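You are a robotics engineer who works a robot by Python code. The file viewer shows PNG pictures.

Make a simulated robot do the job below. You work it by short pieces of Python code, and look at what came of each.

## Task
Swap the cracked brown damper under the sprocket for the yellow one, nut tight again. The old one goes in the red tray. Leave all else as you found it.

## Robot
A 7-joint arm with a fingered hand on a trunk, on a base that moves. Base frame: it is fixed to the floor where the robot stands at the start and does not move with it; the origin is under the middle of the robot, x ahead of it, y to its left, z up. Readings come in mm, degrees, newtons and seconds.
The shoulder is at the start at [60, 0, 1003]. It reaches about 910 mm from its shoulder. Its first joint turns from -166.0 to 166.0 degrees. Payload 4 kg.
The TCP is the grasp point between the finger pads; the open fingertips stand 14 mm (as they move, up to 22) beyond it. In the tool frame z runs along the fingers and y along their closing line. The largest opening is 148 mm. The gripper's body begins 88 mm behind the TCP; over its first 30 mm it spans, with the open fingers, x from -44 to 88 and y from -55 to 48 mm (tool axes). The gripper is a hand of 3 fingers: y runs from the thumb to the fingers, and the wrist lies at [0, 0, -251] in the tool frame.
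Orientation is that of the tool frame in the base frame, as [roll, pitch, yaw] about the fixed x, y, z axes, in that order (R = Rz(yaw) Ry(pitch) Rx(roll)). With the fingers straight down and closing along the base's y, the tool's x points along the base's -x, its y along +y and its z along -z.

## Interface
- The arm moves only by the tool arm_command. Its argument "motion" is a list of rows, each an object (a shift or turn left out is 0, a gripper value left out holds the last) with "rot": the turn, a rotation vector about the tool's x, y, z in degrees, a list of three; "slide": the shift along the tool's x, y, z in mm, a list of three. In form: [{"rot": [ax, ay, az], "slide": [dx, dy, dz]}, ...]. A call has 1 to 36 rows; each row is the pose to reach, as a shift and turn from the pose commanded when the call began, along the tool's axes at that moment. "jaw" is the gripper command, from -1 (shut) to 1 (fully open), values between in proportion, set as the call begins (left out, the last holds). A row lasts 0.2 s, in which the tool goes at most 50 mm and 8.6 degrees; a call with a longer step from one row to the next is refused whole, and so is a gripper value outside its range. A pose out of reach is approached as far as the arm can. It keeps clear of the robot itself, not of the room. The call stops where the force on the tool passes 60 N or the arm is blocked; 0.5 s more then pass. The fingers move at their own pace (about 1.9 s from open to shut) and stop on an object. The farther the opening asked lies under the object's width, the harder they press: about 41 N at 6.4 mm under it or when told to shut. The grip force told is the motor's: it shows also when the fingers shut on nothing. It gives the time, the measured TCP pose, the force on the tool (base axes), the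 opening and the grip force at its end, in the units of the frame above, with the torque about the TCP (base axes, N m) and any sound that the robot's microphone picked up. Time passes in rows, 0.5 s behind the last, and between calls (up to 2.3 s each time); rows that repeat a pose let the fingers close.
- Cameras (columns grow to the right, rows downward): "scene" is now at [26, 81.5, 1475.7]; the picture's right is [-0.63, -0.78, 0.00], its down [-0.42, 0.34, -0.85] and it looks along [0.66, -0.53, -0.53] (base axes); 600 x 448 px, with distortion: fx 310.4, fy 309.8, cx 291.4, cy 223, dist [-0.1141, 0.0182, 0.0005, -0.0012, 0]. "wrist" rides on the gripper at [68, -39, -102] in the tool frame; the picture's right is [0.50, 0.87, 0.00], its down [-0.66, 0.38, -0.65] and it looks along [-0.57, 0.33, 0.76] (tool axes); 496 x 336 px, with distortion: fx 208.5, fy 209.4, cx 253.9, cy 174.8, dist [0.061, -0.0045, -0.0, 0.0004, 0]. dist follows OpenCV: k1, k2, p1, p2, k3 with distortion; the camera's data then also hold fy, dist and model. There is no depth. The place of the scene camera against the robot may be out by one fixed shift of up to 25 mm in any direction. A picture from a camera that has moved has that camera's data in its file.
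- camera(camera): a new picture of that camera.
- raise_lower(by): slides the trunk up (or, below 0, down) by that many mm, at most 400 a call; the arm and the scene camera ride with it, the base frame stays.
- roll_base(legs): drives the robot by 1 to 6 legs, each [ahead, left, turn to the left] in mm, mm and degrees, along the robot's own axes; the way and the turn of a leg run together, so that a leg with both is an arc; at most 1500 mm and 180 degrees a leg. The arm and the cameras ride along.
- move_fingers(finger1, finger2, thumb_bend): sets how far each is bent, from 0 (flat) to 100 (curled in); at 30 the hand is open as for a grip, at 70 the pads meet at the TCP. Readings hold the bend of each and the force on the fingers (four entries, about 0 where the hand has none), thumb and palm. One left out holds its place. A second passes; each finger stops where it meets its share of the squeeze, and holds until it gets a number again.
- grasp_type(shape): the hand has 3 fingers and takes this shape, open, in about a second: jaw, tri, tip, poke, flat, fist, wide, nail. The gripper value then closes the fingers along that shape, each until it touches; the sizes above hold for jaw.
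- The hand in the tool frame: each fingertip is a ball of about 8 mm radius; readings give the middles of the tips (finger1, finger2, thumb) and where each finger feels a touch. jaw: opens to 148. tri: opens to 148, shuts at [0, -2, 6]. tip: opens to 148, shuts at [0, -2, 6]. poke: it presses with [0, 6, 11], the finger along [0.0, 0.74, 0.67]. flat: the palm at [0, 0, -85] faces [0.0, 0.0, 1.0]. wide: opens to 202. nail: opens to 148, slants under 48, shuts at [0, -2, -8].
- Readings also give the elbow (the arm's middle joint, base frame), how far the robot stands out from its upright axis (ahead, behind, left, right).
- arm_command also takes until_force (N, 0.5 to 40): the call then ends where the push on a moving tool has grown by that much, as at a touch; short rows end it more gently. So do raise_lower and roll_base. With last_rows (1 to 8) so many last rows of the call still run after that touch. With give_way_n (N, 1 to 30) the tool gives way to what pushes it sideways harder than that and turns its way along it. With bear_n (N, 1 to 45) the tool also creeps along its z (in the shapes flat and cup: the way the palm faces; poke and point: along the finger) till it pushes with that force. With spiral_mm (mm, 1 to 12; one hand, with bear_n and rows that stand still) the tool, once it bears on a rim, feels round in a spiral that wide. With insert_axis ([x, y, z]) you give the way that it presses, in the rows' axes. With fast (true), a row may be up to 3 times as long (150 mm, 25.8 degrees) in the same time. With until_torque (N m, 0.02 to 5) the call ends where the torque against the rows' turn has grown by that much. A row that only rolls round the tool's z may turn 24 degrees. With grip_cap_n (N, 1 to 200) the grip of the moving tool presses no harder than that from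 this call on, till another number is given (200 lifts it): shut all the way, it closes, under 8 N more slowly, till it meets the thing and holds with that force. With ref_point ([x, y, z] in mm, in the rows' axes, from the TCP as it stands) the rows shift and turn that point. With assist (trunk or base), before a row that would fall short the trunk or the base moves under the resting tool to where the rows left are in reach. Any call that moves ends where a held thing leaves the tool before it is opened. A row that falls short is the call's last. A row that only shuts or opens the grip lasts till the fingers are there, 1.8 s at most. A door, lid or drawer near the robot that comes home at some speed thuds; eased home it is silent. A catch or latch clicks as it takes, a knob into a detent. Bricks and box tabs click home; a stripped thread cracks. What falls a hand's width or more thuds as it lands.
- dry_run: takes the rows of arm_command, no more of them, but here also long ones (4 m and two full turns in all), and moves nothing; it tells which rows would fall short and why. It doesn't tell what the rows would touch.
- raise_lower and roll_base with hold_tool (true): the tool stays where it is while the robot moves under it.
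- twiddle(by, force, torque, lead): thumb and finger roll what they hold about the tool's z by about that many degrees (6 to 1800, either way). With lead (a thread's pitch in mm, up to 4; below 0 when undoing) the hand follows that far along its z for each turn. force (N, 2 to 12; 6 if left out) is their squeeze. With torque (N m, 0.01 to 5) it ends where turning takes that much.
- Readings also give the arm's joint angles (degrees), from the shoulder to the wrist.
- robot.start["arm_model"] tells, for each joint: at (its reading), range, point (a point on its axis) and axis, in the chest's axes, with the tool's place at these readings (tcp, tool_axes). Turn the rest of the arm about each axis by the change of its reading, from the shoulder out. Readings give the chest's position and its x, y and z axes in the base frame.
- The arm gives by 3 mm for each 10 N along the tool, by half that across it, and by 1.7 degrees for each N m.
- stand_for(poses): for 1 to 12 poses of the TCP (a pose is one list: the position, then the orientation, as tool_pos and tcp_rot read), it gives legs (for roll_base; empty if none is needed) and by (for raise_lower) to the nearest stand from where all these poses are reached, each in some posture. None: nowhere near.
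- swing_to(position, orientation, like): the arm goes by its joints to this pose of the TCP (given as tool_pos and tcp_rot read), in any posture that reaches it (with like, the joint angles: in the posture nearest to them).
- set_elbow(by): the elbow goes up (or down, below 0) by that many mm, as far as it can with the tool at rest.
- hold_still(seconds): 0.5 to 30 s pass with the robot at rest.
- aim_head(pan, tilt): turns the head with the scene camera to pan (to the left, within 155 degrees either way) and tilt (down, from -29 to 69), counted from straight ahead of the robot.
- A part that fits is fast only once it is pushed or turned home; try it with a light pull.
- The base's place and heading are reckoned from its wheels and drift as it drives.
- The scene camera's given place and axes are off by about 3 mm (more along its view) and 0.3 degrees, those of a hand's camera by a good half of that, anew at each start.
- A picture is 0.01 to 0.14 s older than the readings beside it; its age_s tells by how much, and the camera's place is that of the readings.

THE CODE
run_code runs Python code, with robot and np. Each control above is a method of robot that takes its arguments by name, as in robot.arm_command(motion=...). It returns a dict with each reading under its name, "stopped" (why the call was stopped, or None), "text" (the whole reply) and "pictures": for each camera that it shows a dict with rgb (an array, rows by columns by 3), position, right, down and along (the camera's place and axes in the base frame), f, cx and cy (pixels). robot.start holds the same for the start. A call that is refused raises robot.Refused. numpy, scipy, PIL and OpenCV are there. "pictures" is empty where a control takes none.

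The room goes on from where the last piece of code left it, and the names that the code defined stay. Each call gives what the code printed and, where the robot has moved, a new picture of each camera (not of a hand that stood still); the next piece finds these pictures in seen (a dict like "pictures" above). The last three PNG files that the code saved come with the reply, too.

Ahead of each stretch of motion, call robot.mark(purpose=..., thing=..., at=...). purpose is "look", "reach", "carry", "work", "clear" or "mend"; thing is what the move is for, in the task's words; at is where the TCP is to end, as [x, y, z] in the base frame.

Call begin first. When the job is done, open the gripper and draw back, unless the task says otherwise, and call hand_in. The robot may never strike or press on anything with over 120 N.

Request:
begin()

```text
The code runs in /workdir/runs/start0.
time: 0.0
tool_pos: [193.9, -263.5, 1088.8]
tcp_rot: [-179.9, 0.0, -180.0]
ft_force: [0.1, 0.4, -0.5]
wrist_torque: [0.03, 0.04, 0.0]
grip_width: 147.9
gripper_force: 0.1
shape: jaw
bend: [30.0, 30.0, 30.0]
finger forces: [0.1, 0.1, 0.0, 0.0, 0.1, 0.0]
fingertips: [[71.7, 40.5, 6.3], [-71.0, 40.9, 6.0], [0.2, -81.9, 6.7]]
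joint angles: [-8.5, -22.8, -52.3, 107.6, -17.9, 87.0, -130.6]
elbow: [-42.0, -45.9, 1322.0]
trunk travel left (down, up): [-438.0, 152.0]
robot x, y, heading: [-0.7, -2.2, -0.2]
stands out: [278.0, 285.0, 344.0, 355.0]
chest position: [0.1, 0.7, 1001.5]
chest axes: [[1.0, 0.0, 0.0001], [0.0, 1.0, 0.0], [-0.0001, 0.0, 1.0]]
head pan, tilt: [-38.9, 32.3]
at 0 s; pictures: scene, wrist
```

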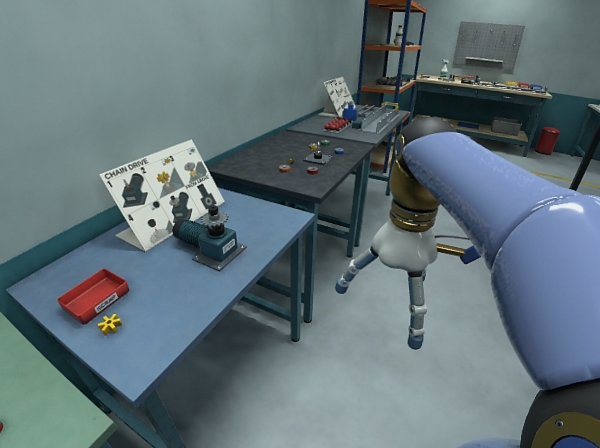

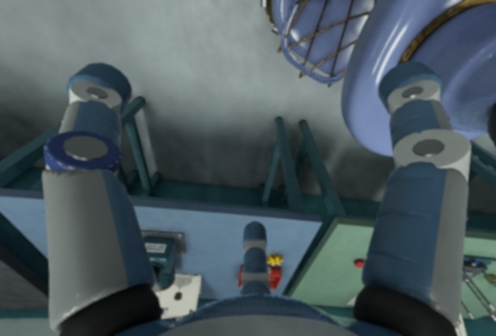

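```python
from PIL import Image
import cv2, json
st=robot.start
for k,v in st.items():
    if k not in('pictures',): print(k, v if k!='text' else '')
P=st['pictures']
for c in P:
    print(c,{k:v for k,v in P[c].items() if k!='rgb'})
def save(img,name,box=None,s=3):
    im=Image.fromarray(img)
    if box: im=im.crop(box)
    im=im.resize((int(im.width*s),int(im.height*s)),Image.LANCZOS); im.save(name)
save(P['scene']['rgb'],'a.png',(40,120,300,360),4)
save(P['scene']['rgb'],'b.png',(160,190,260,280),10)
```

```text
stopped None
text 
time 0.0
tool_pos [193.9, -263.5, 1088.8]
tcp_rot [-179.9, 0.0, -180.0]
ft_force [0.1, 0.4, -0.5]
wrist_torque [0.03, 0.04, 0.0]
grip_width 147.9
gripper_force 0.1
shape jaw
bend [30.0, 30.0, 30.0]
finger forces [0.1, 0.1, 0.0, 0.0, 0.1, 0.0]
fingertips [[71.7, 40.5, 6.3], [-71.0, 40.9, 6.0], [0.2, -81.9, 6.7]]
joint angles [-8.5, -22.8, -52.3, 107.6, -17.9, 87.0, -130.6]
elbow [-42.0, -45.9, 1322.0]
trunk travel left (down, up) [-438.0, 152.0]
robot x, y, heading [-0.7, -2.2, -0.2]
stands out [278.0, 285.0, 344.0, 355.0]
chest position [0.1, 0.7, 1001.5]
chest axes [[1.0, 0.0, 0.0001], [0.0, 1.0, 0.0], [-0.0001, 0.0, 1.0]]
head pan, tilt [-38.9, 32.3]
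arm_model {'at': [-8.47, -22.82, -52.27, 107.58, -17.88, 87.01, -130.56], 'range': [[-164.0, 164.0], [-84.0, 118.0], [-147.0, 147.0], [2.0, 147.0], [-164.0, 164.0], [-115.0, 115.0], [-172.0, 172.0]], 'point': [[60.0, 0.0, -161.7], [60.1, 0.0, 0.2], [21.3, -5.8, 93.3], [-44.4, -44.8, 319.1], [28.2, -121.7, 348.4], [195.1, -264.5, 336.9], [195.1, -264.5, 266.9]], 'axis': [[-0.0001, 0.0, -1.0], [-0.1473, 0.9891, 0.0], [-0.3835, -0.0571, 0.9218], [0.631, 0.7126, 0.3067], [0.7587, -0.6493, -0.0523], [0.6502, 0.7598, 0.0], [-0.0001, 0.0, -1.0]], 'slides': [False, False, False, False, False, False, False], 'tcp': [195.0, -264.4, 86.2], 'tool_axes': [[-1.0, -0.0001, 0.0001], [-0.0001, 1.0, 0.0], [-0.0001, 0.0, -1.0]]}
scene {'position': array([  26. ,   81.5, 1475.7]), 'right': array([-0.6282, -0.7781,  0.    ]), 'down': array([-0.4153,  0.3353, -0.8457]), 'along': array([ 0.658 , -0.5312, -0.5337]), 'f': 310.4, 'cx': 291.4, 'cy': 223.0, 'fy': 309.8, 'dist': array([-0.1141,  0.0182,  0.0005, -0.0012,  0.    ]), 'model': 'radial', 'age_s': 0.024}
wrist {'position': array([ 127.3, -303.8, 1192.2]), 'right': array([-0.4998,  0.8662, -0.001 ]), 'down': array([0.6546, 0.3785, 0.6544]), 'along': array([ 0.5672,  0.3264, -0.7561]), 'f': 208.5, 'cx': 253.9, 'cy': 174.8, 'fy': 209.4, 'dist': array([ 0.061 , -0.0045, -0.    ,  0.0004,  0.    ]), 'model': 'radial', 'age_s': 0.032}
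at 0 s; pictures: a.png, b.png
```

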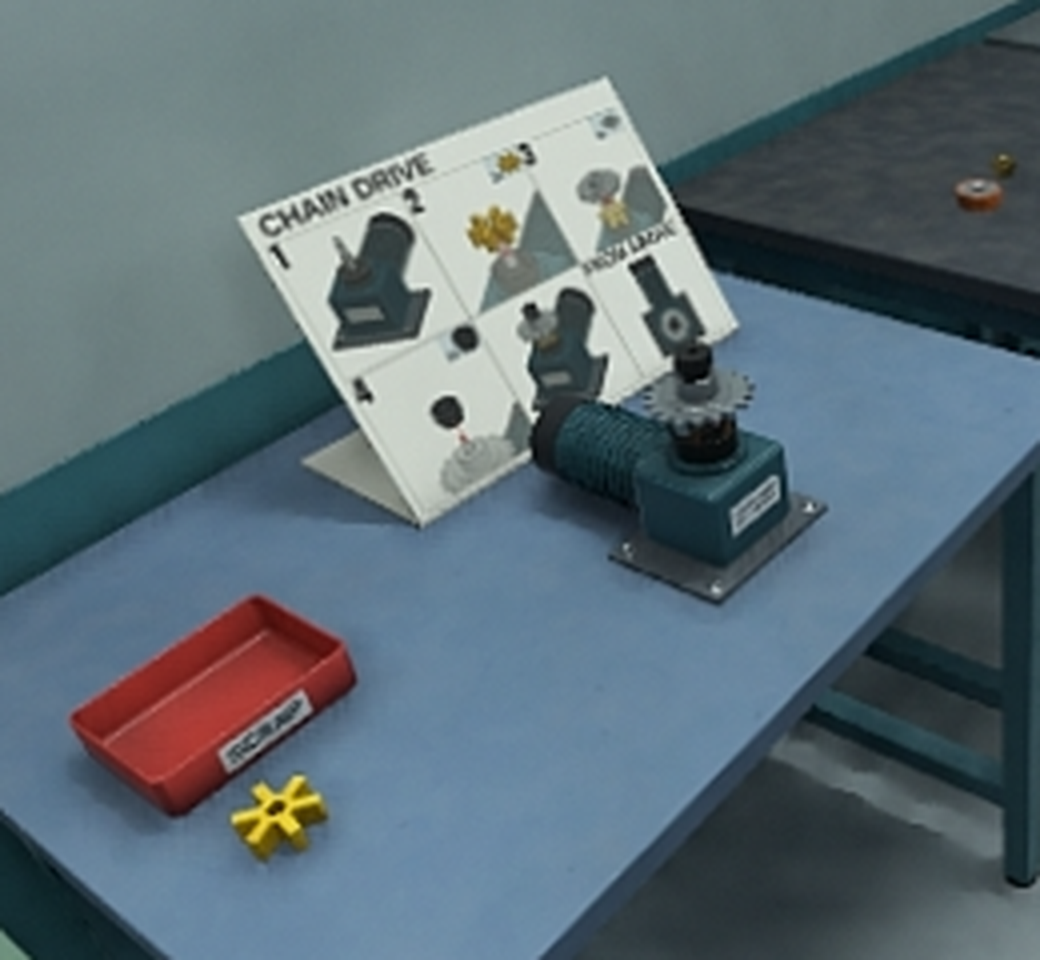

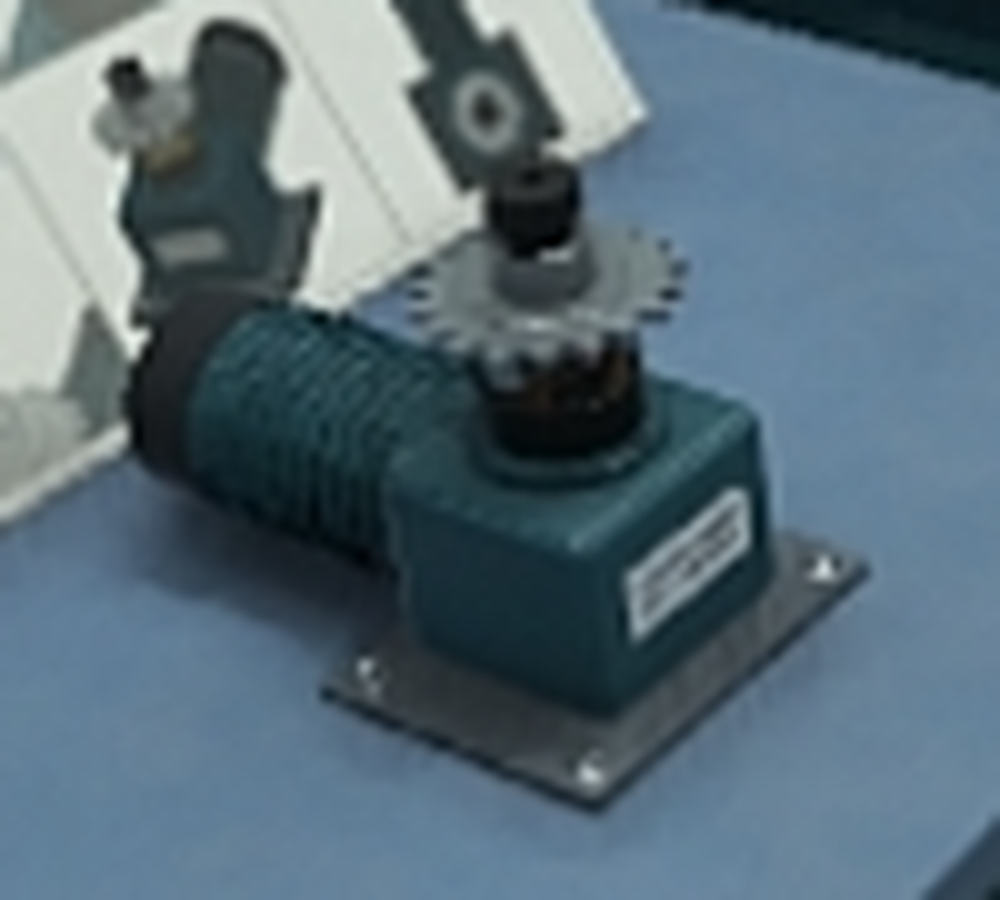

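```python
from scipy.spatial.transform import Rotation as Rot
def Kof(p): return np.array([[p['f'],0,p['cx']],[0,p['fy'],p['cy']],[0,0,1.]])
def Rof(p): return np.array([p['right'],p['down'],p['along']]).T
def ray(p,u,v):
    x=cv2.undistortPointsIter(np.array([[[u,v]]],float),Kof(p),np.array(p['dist'],float),None,None,(3,100,1e-9))[0,0]
    d=Rof(p)@np.array([x[0],x[1],1.]); return np.array(p['position'],float),d/np.linalg.norm(d)
def onz(p,u,v,z):
    o,d=ray(p,u,v); return o+d*(z-o[2])/d[2]
def proj(p,X):
    X=np.atleast_2d(np.array(X,float)); Xc=(X-p['position'])@Rof(p)
    return cv2.projectPoints(Xc,np.zeros(3),np.zeros(3),Kof(p),np.array(p['dist'],float))[0][:,0]
def tri(obs):
    A=np.zeros((3,3));b=np.zeros(3);rs=[]
    for p,u,v in obs:
        o,d=ray(p,u,v);M=np.eye(3)-np.outer(d,d);A+=M;b+=M@o;rs.append((o,M))
    X=np.linalg.solve(A,b); return X,[round(float(np.linalg.norm(M@(X-o))),1) for o,M in rs]
np.set_printoptions(precision=1,suppress=True)
save(P['wrist']['rgb'],'a.png',(120,190,340,320),5)
print(tri([(P['scene'],109.5,323.5),(P['wrist'],274.5,261)]))
print(tri([(P['scene'],228.5,246),(P['wrist'],154,247.5)]))
```

```text
(array([741.7, 133.6, 816. ]), [6.4, 6.4])
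(array([ 806.3, -276. ,  848.5]), [9.1, 9.1])
at 0 s; pictures: a.png
```

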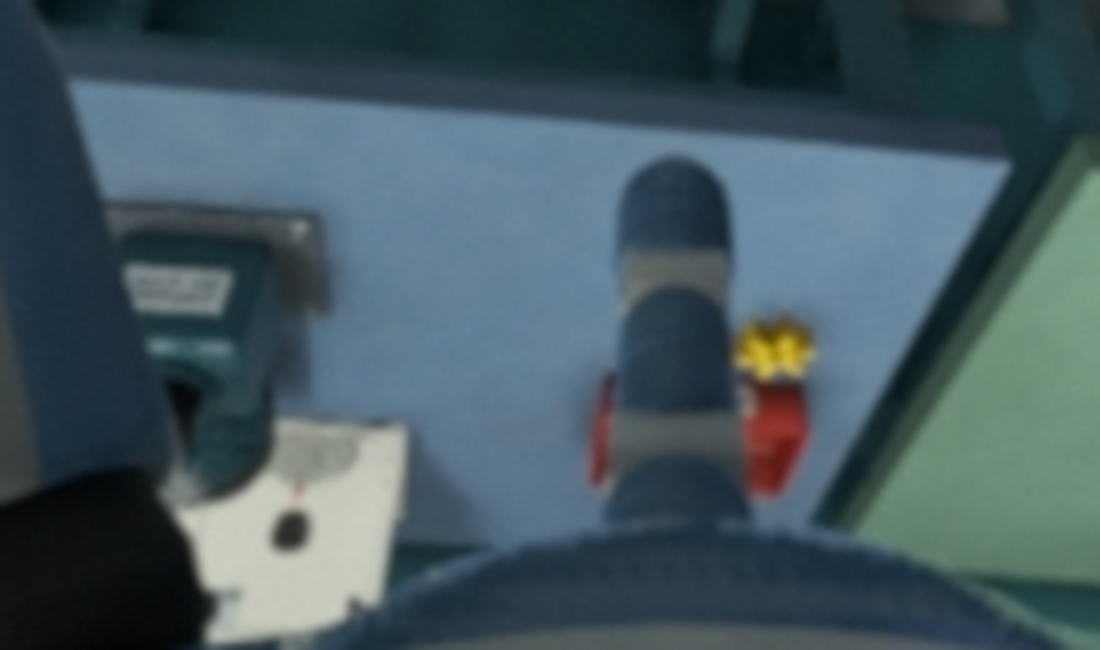

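```python
S=P['scene'];W=P['wrist']
print('corner',tri([(S,135,400),(W,322,222)]))
print('bolt',tri([(S,219,267),(W,179.5,235.5)]))
for z in (780,800):
  print(z)
  for n,(u,v) in dict(c1=(135,400),c2=(316,214),c3=(8,288),plate1=(219.5,271),plate2=(246.5,247),plate3=(192,259),yel=(110,325),tray1=(84,323),tray2=(129,289),card1=(145,251),card2=(224,202),card3=(115,236),g1=(113,424)).items():
    print(n,onz(S,u,v,z))
```

```text
corner (array([491.3, 141.9, 802.4]), [8.8, 8.8])
bolt (array([ 774.4, -218.2,  807.4]), [9.5, 9.5])
780
c1 [517.6 142.9 780. ]
c2 [ 873.6 -742.1  780. ]
c3 [1166.8  400.   780. ]
plate1 [ 799. -229.  780.]
plate2 [ 858.  -373.9  780. ]
plate3 [ 919.  -181.7  780. ]
yel [783.7 134.9 780. ]
tray1 [837.9 197.8 780. ]
tray2 [901.8  47.2 780. ]
card1 [1075.6  -59.3  780. ]
card2 [1229.4 -480.   780. ]
card3 [1258.1   10.5  780. ]
g1 [491.1 200.9 780. ]
800
c1 [503.5 141.2 800. ]
c2 [ 849.2 -718.4  800. ]
c3 [1134.   390.8  800. ]
plate1 [ 776.8 -220.1  800. ]
plate2 [ 834.1 -360.8  800. ]
plate3 [ 893.4 -174.2  800. ]
yel [761.9 133.3 800. ]
tray1 [814.6 194.4 800. ]
tray2 [876.6  48.2 800. ]
card1 [1045.4  -55.2  800. ]
card2 [1194.8 -463.9  800. ]
card3 [1222.7   12.5  800. ]
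g1 [477.7 197.5 800. ]
at 0 s; pictures: none, as the robot has not moved
```

```python
def show(r,keys=('time','stopped','tool_pos','tcp_rot','ft_force','wrist_torque','grip_width','gripper_force','finger forces','fingertips','joint angles')):
    print(' | '.join(f"{k}:{r.get(k)}" for k in keys))
    extra=[l for l in r['text'].split('\n') if not any(l.startswith(k) for k in ('time','tool_pos','tcp_rot','ft_force','wrist_torque','grip_width','gripper_force','shape','bend','finger forces','fingertips','joint angles','elbow','trunk travel','robot x','stands out','chest','head pan'))]
    if extra: print('   >>',' / '.join(extra))
th=np.radians(21.8)
e1=np.array([np.cos(th),np.sin(th),0]);e2=np.array([-np.sin(th),np.cos(th),0]);ez=np.array([0,0,1.])
tgt=210*e1-390*e2
leg=Rot.from_euler('z',-th/2).apply(tgt)/np.sinc(th/2/np.pi)
print(tgt,leg)
robot.mark(purpose='reach',thing='nut on the chain drive',at=[float(x) for x in tgt+194*e1-263*e2+1089*ez])
r=robot.roll_base(legs=[[float(leg[0]),float(leg[1]),21.8]])
print(r['text'])
r=robot.aim_head(pan=-12,tilt=45)
print(r['text'])
```

```text
[ 339.8 -284.1    0. ] [ 281.7 -345.3    0. ]
time: 2.7
tool_pos: [619.7, -453.5, 1089.6]
tcp_rot: [180.0, 0.1, -157.8]
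ft_force: [-0.1, 0.4, -0.7]
wrist_torque: [-0.03, 0.01, -0.01]
grip_width: 147.9
gripper_force: 0.1
shape: jaw
bend: [30.0, 30.0, 30.0]
finger forces: [0.0, 0.0, 0.0, 0.1, 0.0, 0.0]
fingertips: [[71.7, 40.5, 6.3], [-71.0, 40.9, 6.0], [0.2, -81.9, 6.7]]
joint angles: [-8.5, -22.8, -52.3, 107.6, -17.9, 87.0, -130.6]
elbow: [312.5, -339.9, 1321.9]
trunk travel left (down, up): [-438.0, 152.0]
robot x, y, heading: [339.2, -282.7, 22.3]
stands out: [277.0, 333.0, 345.0, 355.0]
chest position: [339.2, -281.3, 1003.6]
chest axes: [[0.9257, 0.3782, 0.0002], [-0.3782, 0.9257, -0.0005], [-0.0004, 0.0004, 1.0]]
head pan, tilt: [-38.9, 32.3]
time: 4.0
tool_pos: [619.7, -453.8, 1089.4]
tcp_rot: [180.0, 0.1, -157.8]
ft_force: [-0.9, 0.2, 0.4]
wrist_torque: [-0.02, 0.0, 0.0]
grip_width: 147.9
gripper_force: 0.1
shape: jaw
bend: [30.0, 30.0, 30.0]
finger forces: [0.0, 0.0, 0.0, 0.0, 0.1, 0.1]
fingertips: [[71.7, 40.5, 6.3], [-71.0, 40.9, 6.0], [0.2, -81.9, 6.7]]
joint angles: [-8.5, -22.8, -52.3, 107.6, -17.9, 87.0, -130.6]
elbow: [313.6, -336.9, 1323.2]
trunk travel left (down, up): [-438.0, 152.0]
robot x, y, heading: [338.9, -282.5, 22.3]
stands out: [278.0, 333.0, 323.0, 355.0]
chest position: [339.2, -281.5, 1003.6]
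chest axes: [[0.9259, 0.3779, 0.0001], [-0.3779, 0.9259, 0.0], [-0.0001, 0.0, 1.0]]
head pan, tilt: [-12.1, 45.1]
at 4 s; pictures: scene, wrist
```

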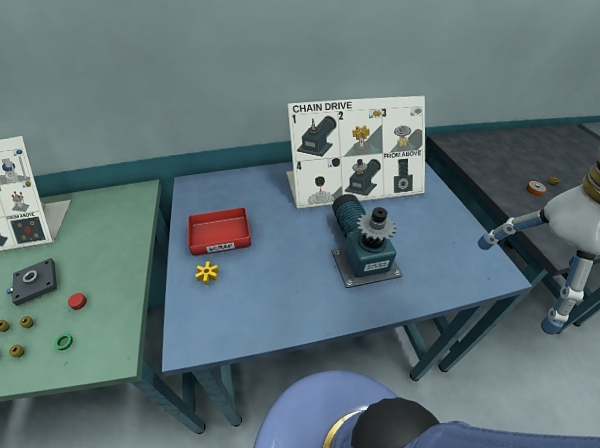

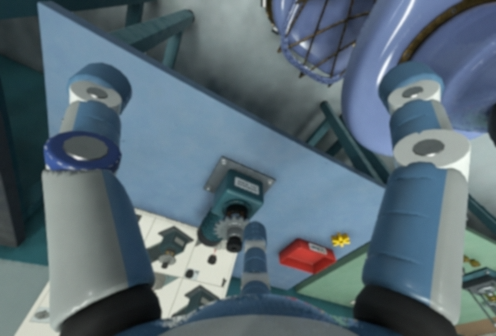

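```python
S1=seen['scene'];W1=seen['wrist']
def stackpic(cam,n=6):
    ps=[robot.camera(camera=cam)['pictures'][cam] for i in range(n)]
    p=dict(ps[0]); p['rgb']=np.clip(np.mean([q['rgb'].astype(float) for q in ps],0)+.5,0,255).astype(np.uint8); return p
S1=stackpic('scene');W1=stackpic('wrist')
print(S1['position'],W1['position'])
save(S1['rgb'],'a.png',(280,90,435,215),8)
save(S1['rgb'],'b.png',(325,190,415,295),10)
save(W1['rgb'],'c.png',(190,145,370,285),6)
```

```text
[ 324.2 -147.7 1452.1] [ 571.1 -515.5 1193.6]
at 4 s; pictures: a.png, b.png, c.png
```

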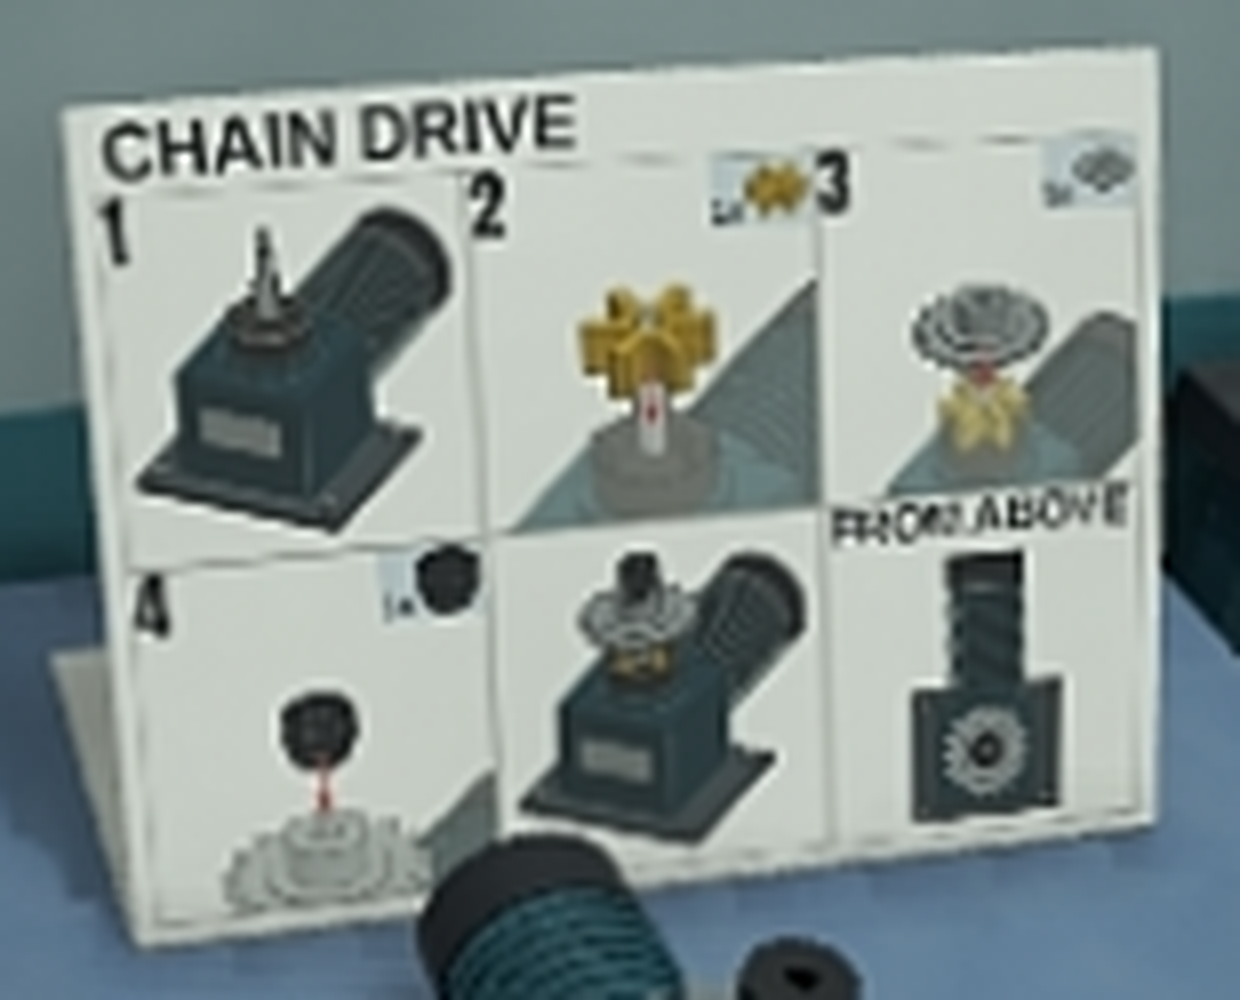

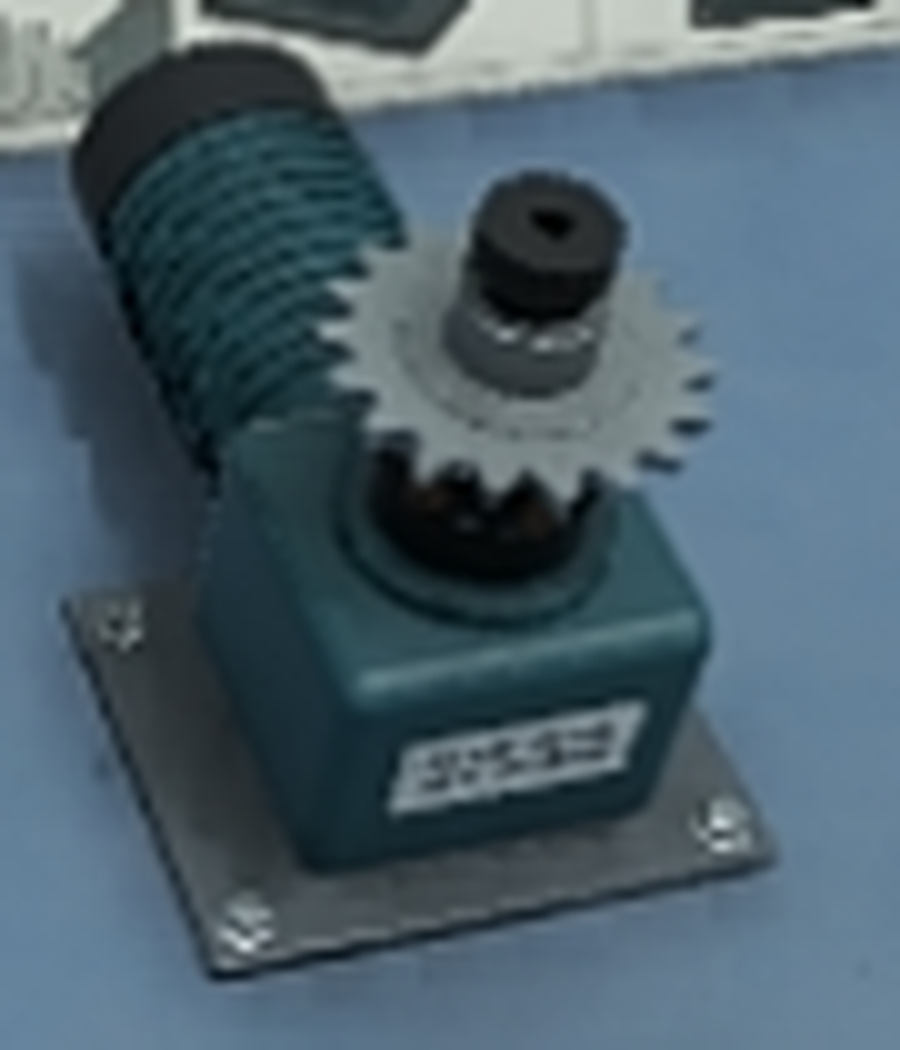

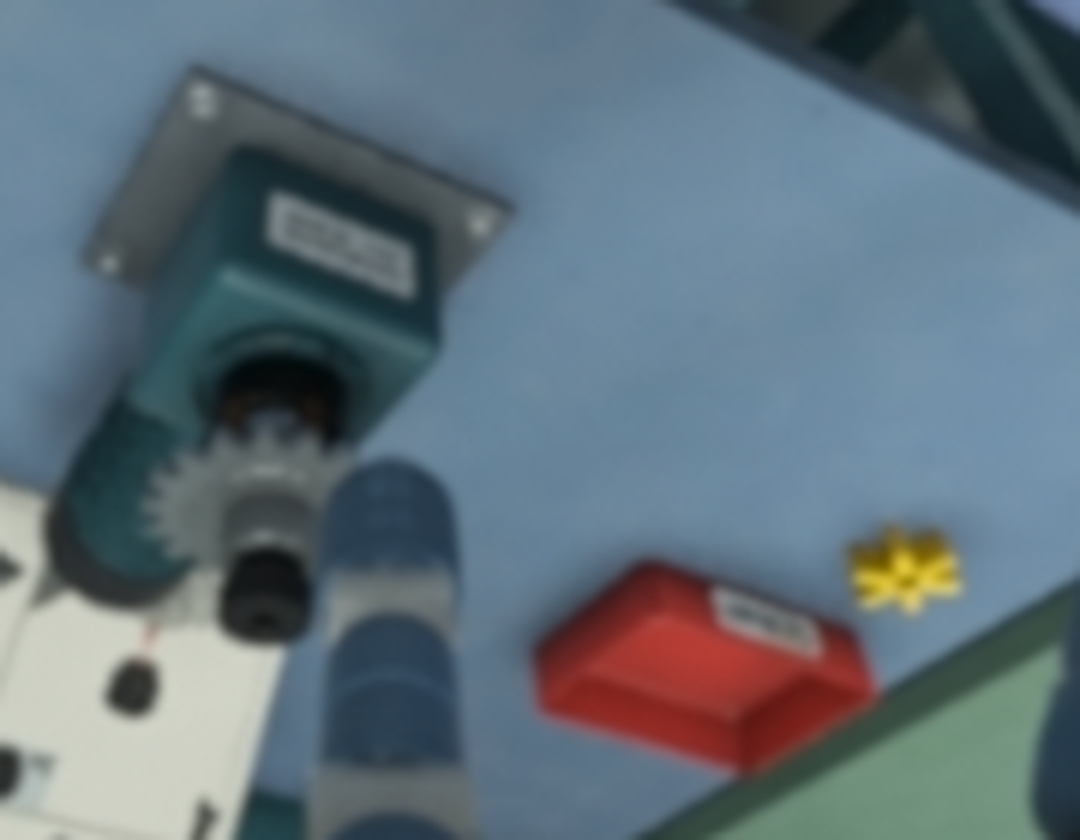

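```python
save(S1['rgb'],'a.png',(180,200,260,290),10)
pts=dict(bFL=((348.8,282.0),(269.5,181.5)),bFR=((396.5,272.3),(223.2,160.8)),nut=((379.2,211.5),(233.3,247.8)),cFL=((346,287),(275.3,179.2)),cFR=((402,275.5),(222,155.3)),
 yel=((206.5,270),(340.3,240.3)),tFR=((531,287),(40,1)))
for n,(a,b) in pts.items():
    X,e=tri([(S1,*a),(W1,*b)]); print(n,X,e,'ab',round(X@e1,1),round(X@e2,1))
```

```text
bFL [ 762.2 -211.6  816.6] [8.0, 8.0] ab 629.1 -479.5
bFR [ 809.3 -329.2  817.6] [8.9, 8.9] ab 629.2 -606.2
nut [ 833.8 -249.3  988.5] [10.1, 10.1] ab 681.6 -541.2
cFL [ 748.4 -206.2  813.3] [8.4, 8.4] ab 618.3 -469.4
cFR [ 800.4 -342.4  818.8] [9.1, 9.1] ab 616.0 -615.2
yel [731.  140.5 818.6] [10.3, 10.3] ab 730.9 -141.0
tFR [ 799.9 -660.2  842.4] [6.8, 6.8] ab 497.5 -910.1
at 4 s; pictures: a.png
```

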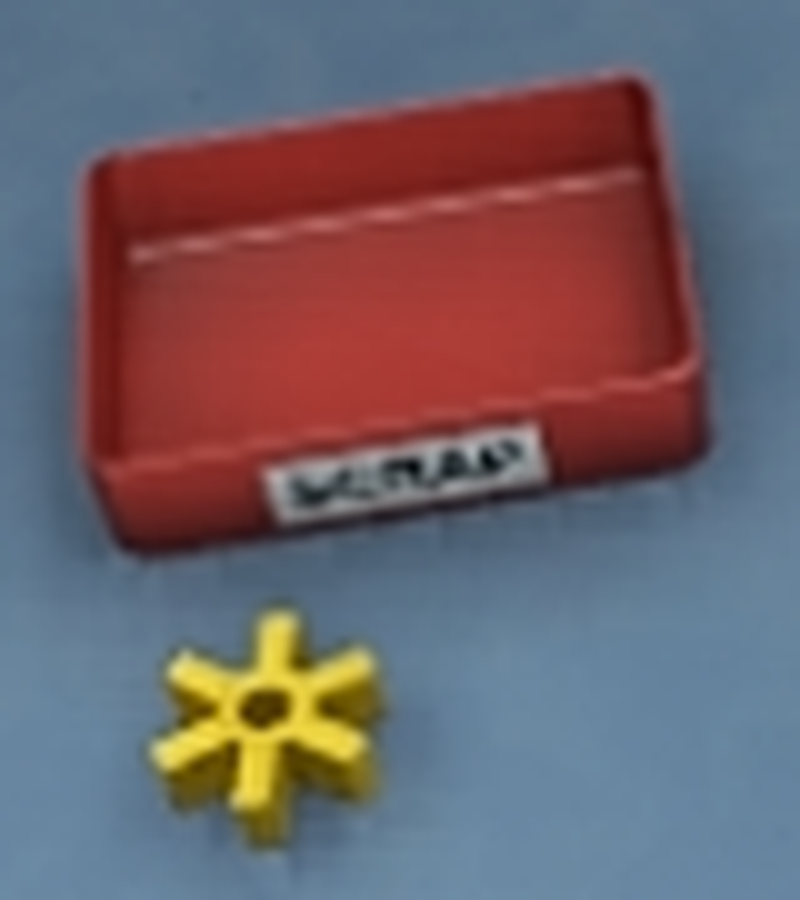

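```python
def pose(r): return np.array(r['tool_pos'],float),Rot.from_euler('xyz',r['tcp_rot'],degrees=True).as_matrix()
def tipsw(r):
    p,R=pose(r); return p+np.array(r['fingertips'])@R.T
r1=robot.camera(camera='scene')
print(r1.keys())
from PIL import ImageDraw
def overlay(p,name,box,s,marks=(),lines=(),rot=0,gain=1.0,gamma=1.0):
    a=(255*np.clip(p['rgb']/255.*gain,0,1)**gamma).astype(np.uint8)
    im=Image.fromarray(a).crop(box);im=im.resize((int(im.width*s),int(im.height*s)),Image.BICUBIC);d=ImageDraw.Draw(im)
    f=lambda q:((q[0]-box[0]+.5)*s,(q[1]-box[1]+.5)*s)
    for q in marks:
        x,y=f(q);d.line([x-6,y,x+6,y],fill=(255,0,0));d.line([x,y-6,x,y+6],fill=(255,0,0))
    cols=[(255,0,0),(0,255,0),(255,0,255),(0,255,255),(255,128,0)]
    for i,L in enumerate(lines): d.line([f(q) for q in L],fill=cols[i%5])
    if rot: im=im.rotate(rot,expand=True)
    im.save(name)
print(proj(S,tipsw(st)),proj(S1,tipsw(r)))
overlay(S,'a.png',(325,255,445,360),8,proj(S,tipsw(st)))
overlay(S1,'b.png',(470,210,600,345),8,proj(S1,tipsw(r)))
overlay(W1,'c.png',(0,0,496,336),2.4,proj(W1,tipsw(r)))
```

```text
dict_keys(['stopped', 'text', 'taken', 'pictures'])
[[412.3 353.5]
 [341.7 299.1]
 [416.8 289.3]] [[539.2 335. ]
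 [478.9 254. ]
 [566.3 274.5]]
at 4 s; pictures: a.png, b.png, c.png
```

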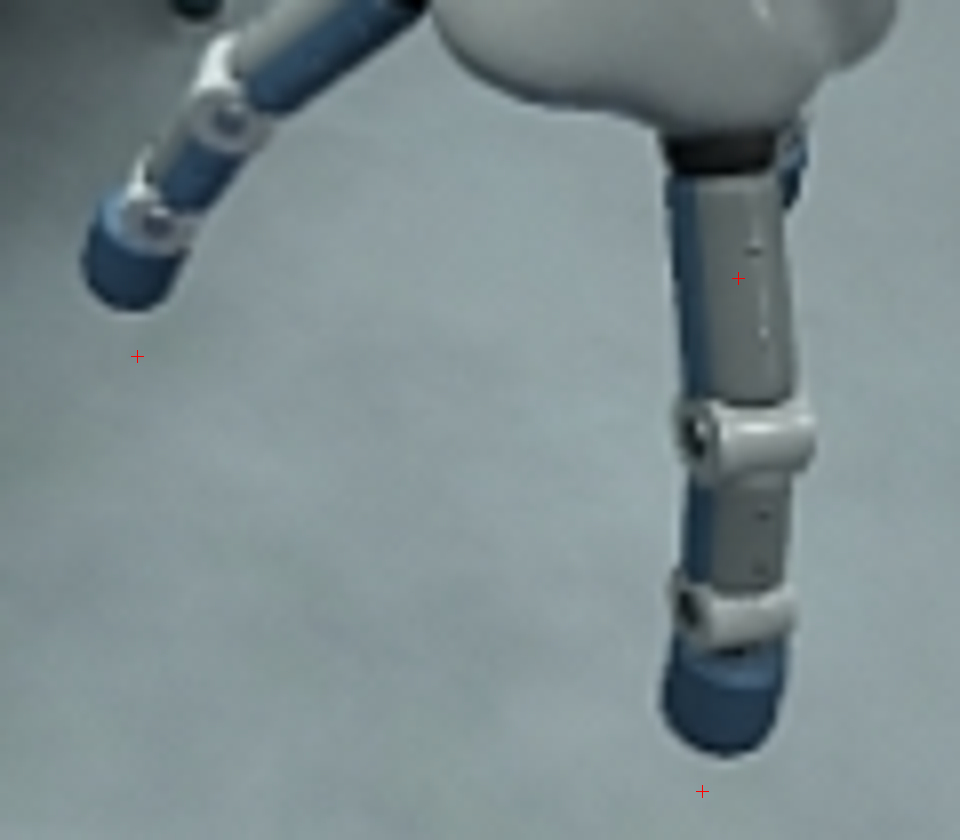

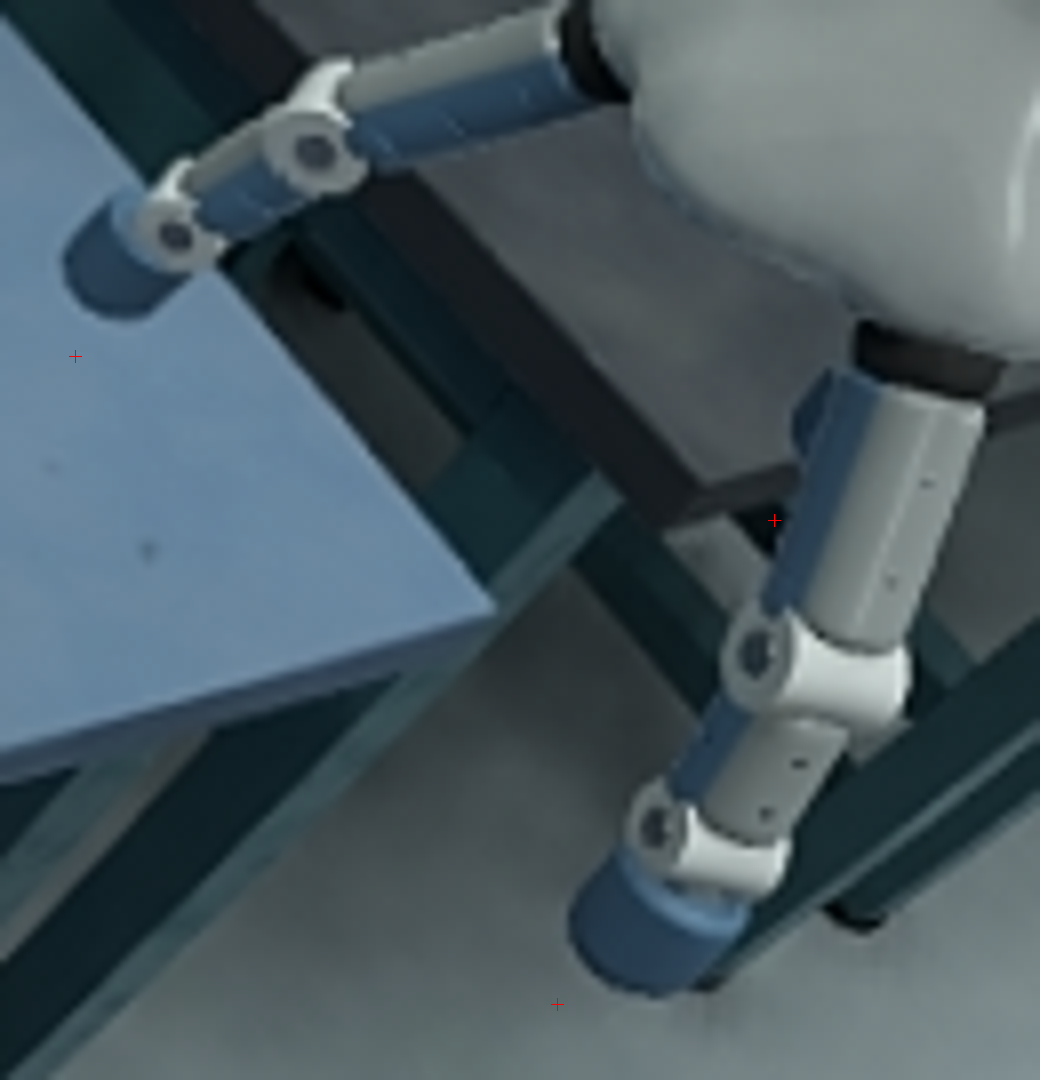

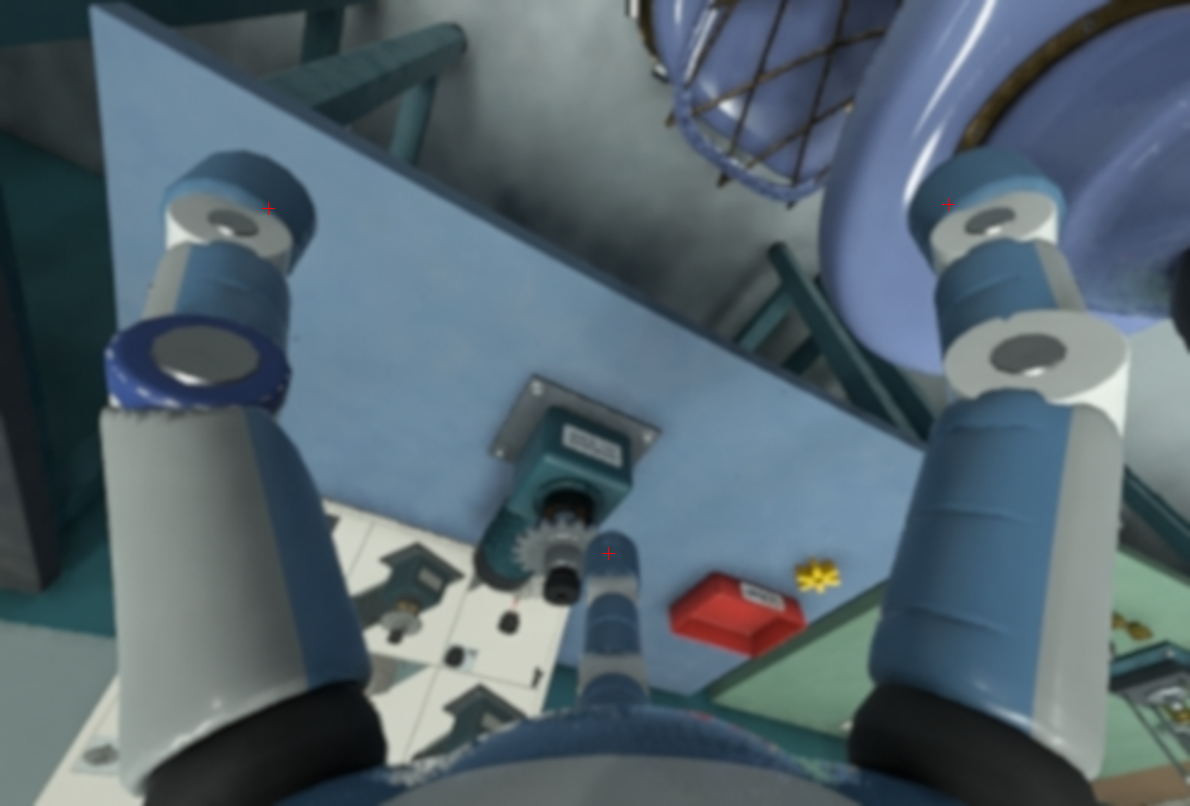

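```python
from scipy.optimize import least_squares
def sh(p,d,head):
    q=dict(p); q['position']=p['position']+Rot.from_euler('z',head,degrees=True).apply(d); return q
T0=tipsw(st);T1=tipsw(r)
def res(d):
    A=sh(S,d,-0.2);B=sh(S1,d,22.3);o=[]
    o+=list((proj(A,T0[:2])-np.array([[414.5,342.6],[340.8,287.6]])).ravel()*0.5)
    o+=list((proj(B,T1[:2])-np.array([[549.5,326.4],[483.9,243.3]])).ravel()*0.5)
    for n,(a,b) in pts.items():
        X,e=tri([(B,*a),(W1,*b)]); o+=list((proj(B,X)[0]-a))+list(proj(W1,X)[0]-b)
    for a,b in [((135,400),(322,222)),((219,267),(179.5,235.5)),((109.5,323.5),(274.5,261))]:
        X,e=tri([(A,*a),(W,*b)]); o+=list((proj(A,X)[0]-a))+list(proj(W,X)[0]-b)
    return np.array(o)
f=least_squares(res,np.zeros(3));dS=f.x;print(dS,np.linalg.norm(dS),f.fun)
S1c=sh(S1,dS,22.3)
for n,(a,b) in pts.items():
    X,e=tri([(S1c,*a),(W1,*b)]); print(n,X,e,'ab',round(X@e1,1),round(X@e2,1))
```

```text
[ -0.9  -4.9 -28.8] 29.25763485686218 [ 0.   0.1  0.   0.2 -0.4 -0.7 -0.  -0.6 -0.  -0.   0.   0.   0.   0.2
 -0.1  0.2  0.  -0.2  0.1 -0.1  0.   0.2 -0.1  0.2  0.   0.4 -0.2  0.4
 -0.   0.7 -0.2  0.5  0.1  0.2 -0.1  0.4  0.1  0.3 -0.1  0.2 -0.  -0.3
  0.2 -0.2 -0.1 -1.2  0.5 -0.8]
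bFL [ 755.9 -213.   811.8] [0.0, 0.0] ab 622.7 -478.4
bFR [ 805.6 -328.4  808.2] [0.6, 0.6] ab 626.0 -604.1
nut [ 824.8 -251.2  982.5] [0.3, 0.3] ab 672.6 -539.6
cFL [ 742.2 -207.6  808.7] [0.6, 0.6] ab 612.0 -468.4
cFR [ 797.3 -341.4  808.5] [1.0, 1.0] ab 613.5 -613.0
yel [720.9 124.5 822. ] [1.7, 1.7] ab 715.6 -152.1
tFR [ 823.1 -681.   794.8] [0.6, 0.6] ab 511.3 -938.0
at 4 s; pictures: none, as the robot has not moved
```

```python
last=r
def Rdown(yaw): return Rot.from_euler('xyz',[180,0,yaw],degrees=True).as_matrix()
def jawv(w): return float(np.clip(w/74.-1,-1,1))
def rows_path(p0,R0,way,vmax=40.,wmax=7.5,ease=True,hold=0):
    # way: list of (pos,R); polyline resampled with an ease in/out profile
    Ps=[p0]+[np.array(w[0],float) for w in way];Rs=[R0]+[w[1] for w in way]
    seg=[max(np.linalg.norm(Ps[i+1]-Ps[i])/vmax,np.degrees(Rot.from_matrix(Rs[i].T@Rs[i+1]).magnitude())/wmax,1e-6) for i in range(len(way))]
    cum=np.r_[0,np.cumsum(seg)];L=cum[-1]
    n=int(np.ceil(L))+(2 if ease and L>1.5 else 0);n=max(n,1)
    wts=np.ones(n)
    if ease and L>1.5 and n>=4: wts[0]=.4;wts[-1]=.3;wts[1]=.8;wts[-2]=.65
    ss=np.cumsum(wts)/wts.sum()*L;rows=[]
    for s in ss:
        i=min(np.searchsorted(cum,s,side='left')-1,len(way)-1);i=max(i,0);t=(s-cum[i])/seg[i]
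        p=Ps[i]+t*(Ps[i+1]-Ps[i]);R=Rs[i]@Rot.from_rotvec(t*Rot.from_matrix(Rs[i].T@Rs[i+1]).as_rotvec()).as_matrix()
        rows.append(dict(slide=[float(x) for x in R0.T@(p-p0)],rot=[float(x) for x in Rot.from_matrix(R0.T@R).as_rotvec(degrees=True)]))
    return rows+[rows[-1]]*hold
def go(way,vmax=40.,wmax=7.5,ease=True,hold=0,dry=False,**kw):
    global last
    p0,R0=pose(last);rows=rows_path(p0,R0,way,vmax,wmax,ease,hold)
    if dry: return robot.dry_run(motion=rows)['text']
    last=robot.arm_command(motion=rows,**kw);show(last);return last
def call(fn,**kw):
    global last
    last=getattr(robot,fn)(**kw);show(last);return last
def mark(pu,th_,at): robot.mark(purpose=pu,thing=th_,at=[float(x) for x in at])
YAW=-158.
nut=np.array([824.8,-251.2,982.5])
print(go([(nut+[0,0,45],Rdown(YAW))],dry=True))
mark('reach','nut',nut+[0,0,-12])
call('grasp_type',shape='tip')
go([(nut+[0,0,45],Rdown(YAW))],jaw=jawv(70),hold=1)
```

```text
every row is in reach
fingertips at the last pose, as now bent (base frame): [[744.0, -239.0, 1021.0], [876.0, -186.0, 1020.0], [856.0, -327.0, 1021.0]]
time:4.9 | stopped:None | tool_pos:[619.7, -453.9, 1089.4] | tcp_rot:[180.0, 0.1, -157.8] | ft_force:[-0.5, 0.1, -0.8] | wrist_torque:[-0.03, 0.02, -0.01] | grip_width:147.9 | gripper_force:0.0 | finger forces:[0.0, 0.0, 0.0, 0.0, 0.1, 0.0] | fingertips:[[71.7, 40.5, 6.3], [-71.0, 40.9, 6.0], [0.2, -81.9, 6.7]] | joint angles:[-8.5, -22.8, -52.3, 107.6, -17.9, 87.0, -130.6]
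time:7.5 | stopped:None | tool_pos:[823.6, -250.8, 1027.3] | tcp_rot:[180.0, 0.1, -157.8] | ft_force:[-0.8, 0.4, -0.1] | wrist_torque:[0.02, -0.01, 0.02] | grip_width:69.8 | gripper_force:0.0 | finger forces:[0.0, 0.1, 0.0, 0.0, 0.1, 0.0] | fingertips:[[36.7, 21.0, 6.6], [-37.0, 21.0, 5.8], [0.0, -42.9, 5.6]] | joint angles:[-16.0, 16.2, -45.5, 92.4, 11.8, 76.5, -121.2]
   >> joints allow a turn about the tool's z of: [330.0, -50.0]
at 7 s; pictures: scene, wrist
```

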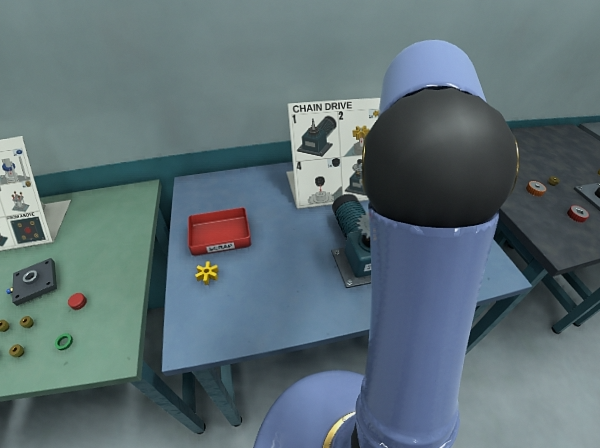

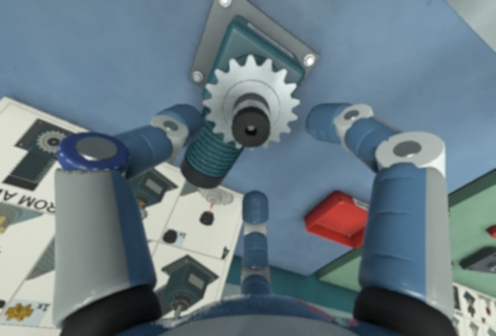

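```python
W2=stackpic('wrist');r2=last
print(W2['position'],last['elbow'])
overlay(W2,'a.png',(185,0,325,160),7,gamma=0.7)
```

```text
[ 774.9 -312.  1130.7] [504.8, -207.1, 1320.8]
at 7 s; pictures: a.png
```

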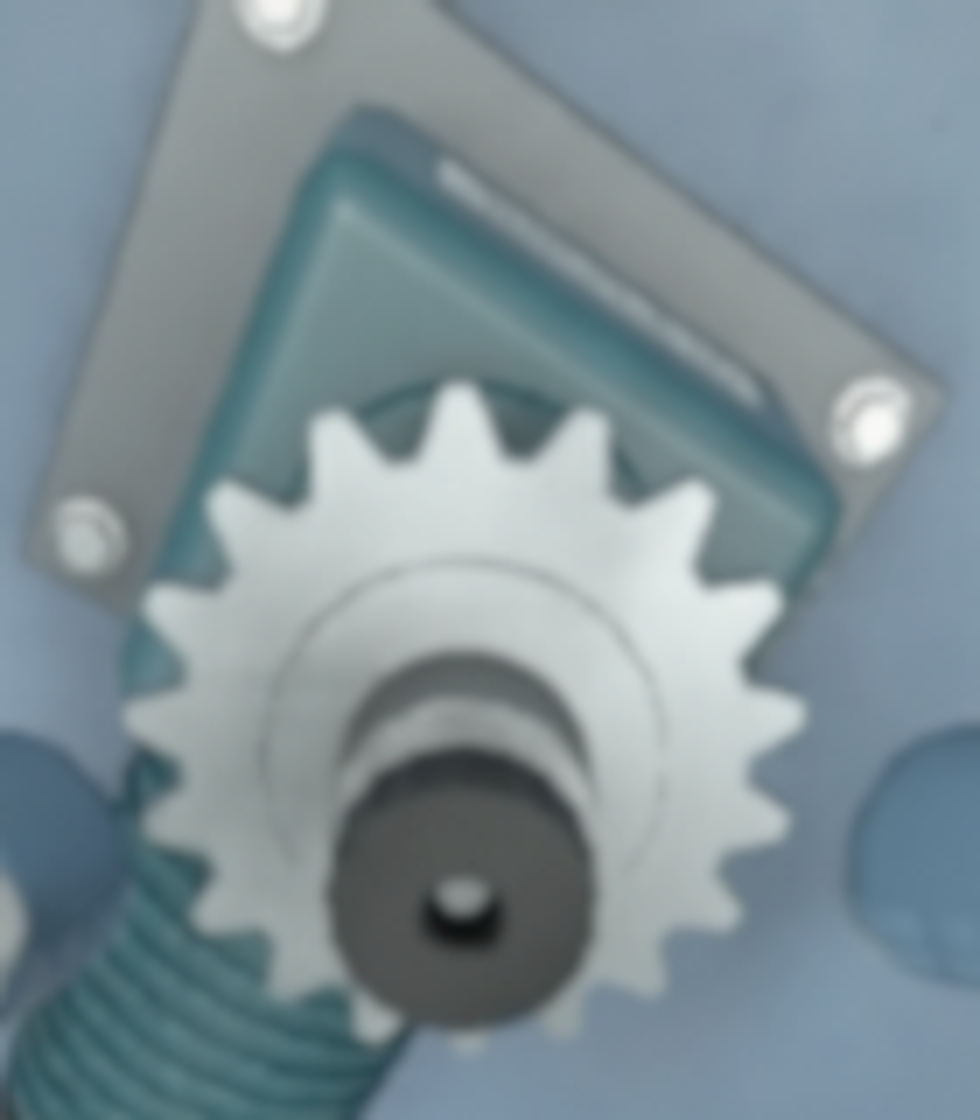

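```python
def px(box,s,L): return np.array(L,float)/s+np.array(box[:2])-.5
teeth=px((185,0),7,[(462,383),(595,410),(706,486),(780,596),(806,715),(790,828),(738,920),(658,992),(562,1036),(468,1050),(372,1038),(280,996),(197,922),(143,830),(124,718),(146,598),(212,488),(325,413)])
def fitc(Q):
    A=np.c_[2*Q[:,:2],np.ones(len(Q))];s=np.linalg.lstsq(A,(Q[:,:2]**2).sum(1),rcond=None)[0];rr=np.sqrt(s[2]+s[0]**2+s[1]**2)
    return s[:2],round(float(rr),2),round(float(np.std(np.linalg.norm(Q[:,:2]-s[:2],axis=1))),2)
nt=px((185,0),7,[(462,912)])[0]
print('nut W1+W2',tri([(W1,233.3,247.8),(W2,*nt)]));print('nut all',tri([(W1,233.3,247.8),(W2,*nt),(S1c,379.2,211.5)]))
for n,a,b,c in [('bFL',(871,422),(269.5,181.5),(348.8,282.0)),('bFR',(281,10),(223.2,160.8),(396.5,272.3))]:
    q=px((185,0),7,[a])[0];print(n,tri([(W2,*q),(W1,*b)]),tri([(W2,*q),(W1,*b),(S1c,*c)]))
for z in (935,940,945,950,955):
    Q=np.array([onz(W2,*q,z) for q in teeth]);print(z,fitc(Q))
rim=px((185,0),7,[(329,900),(597,900),(462,1030),(370,995),(555,995),(462,785),(370,820),(555,820)])
for z in (978,982,986):
    Q=np.array([onz(W2,*q,z) for q in rim]);print('nut',z,fitc(Q))
```

```text
nut W1+W2 (array([ 827.2, -249. ,  980.9]), [0.1, 0.1])
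nut all (array([ 825.8, -250.5,  982.2]), [0.1, 1.2, 1.1])
bFL (array([ 758.9, -208.4,  805.9]), [0.2, 0.2]) (array([ 757.8, -211.4,  809.9]), [2.1, 1.0, 1.8])
bFR (array([ 810.1, -324. ,  799. ]), [0.4, 0.4]) (array([ 808.2, -326.5,  805. ]), [3.1, 1.3, 2.7])
935 (array([ 829.3, -246.3]), 46.42, 0.28)
940 (array([ 827.9, -248. ]), 45.23, 0.27)
945 (array([ 826.6, -249.6]), 44.05, 0.26)
950 (array([ 825.2, -251.3]), 42.86, 0.26)
955 (array([ 823.8, -253. ]), 41.68, 0.25)
nut 978 (array([ 828.3, -247.3]), 15.59, 0.09)
nut 982 (array([ 826.9, -249. ]), 15.18, 0.09)
nut 986 (array([ 825.5, -250.7]), 14.77, 0.09)
at 7 s; pictures: none, as the robot has not moved
```

```python
AX=np.array([827.2,-249.0])
def circ(c,z,rr,n=60): 
    t=np.linspace(0,2*np.pi,n);return np.c_[c[0]+rr*np.cos(t),c[1]+rr*np.sin(t),np.full(n,z)]
# pin the scene view to the nut top
o,d=ray(S1c,379.2,211.5);X=np.r_[AX,981];off=(X-o)-d*((X-o)@d);print(off)
S1d=dict(S1c);S1d['position']=S1c['position']+off
model=[(981,15.2),(969,15.2),(957,16.5),(943,16.5),(943,44.5),(910,28),(895,28)]
overlay(S1d,'a.png',(350,200,405,260),16,lines=[proj(S1d,circ(AX,z,rr)) for z,rr in model],gamma=.6)
overlay(W1,'b.png',(205,195,260,258),16,lines=[proj(W1,circ(AX,z,rr)) for z,rr in model],gamma=.6,rot=180)
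overlay(W2,'c.png',(220,70,285,155),12,lines=[proj(W2,circ(AX,z,rr)) for z,rr in model[:5]],gamma=.6,rot=180)
```

```text
[0.8 2.6 0.3]
at 7 s; pictures: a.png, b.png, c.png
```

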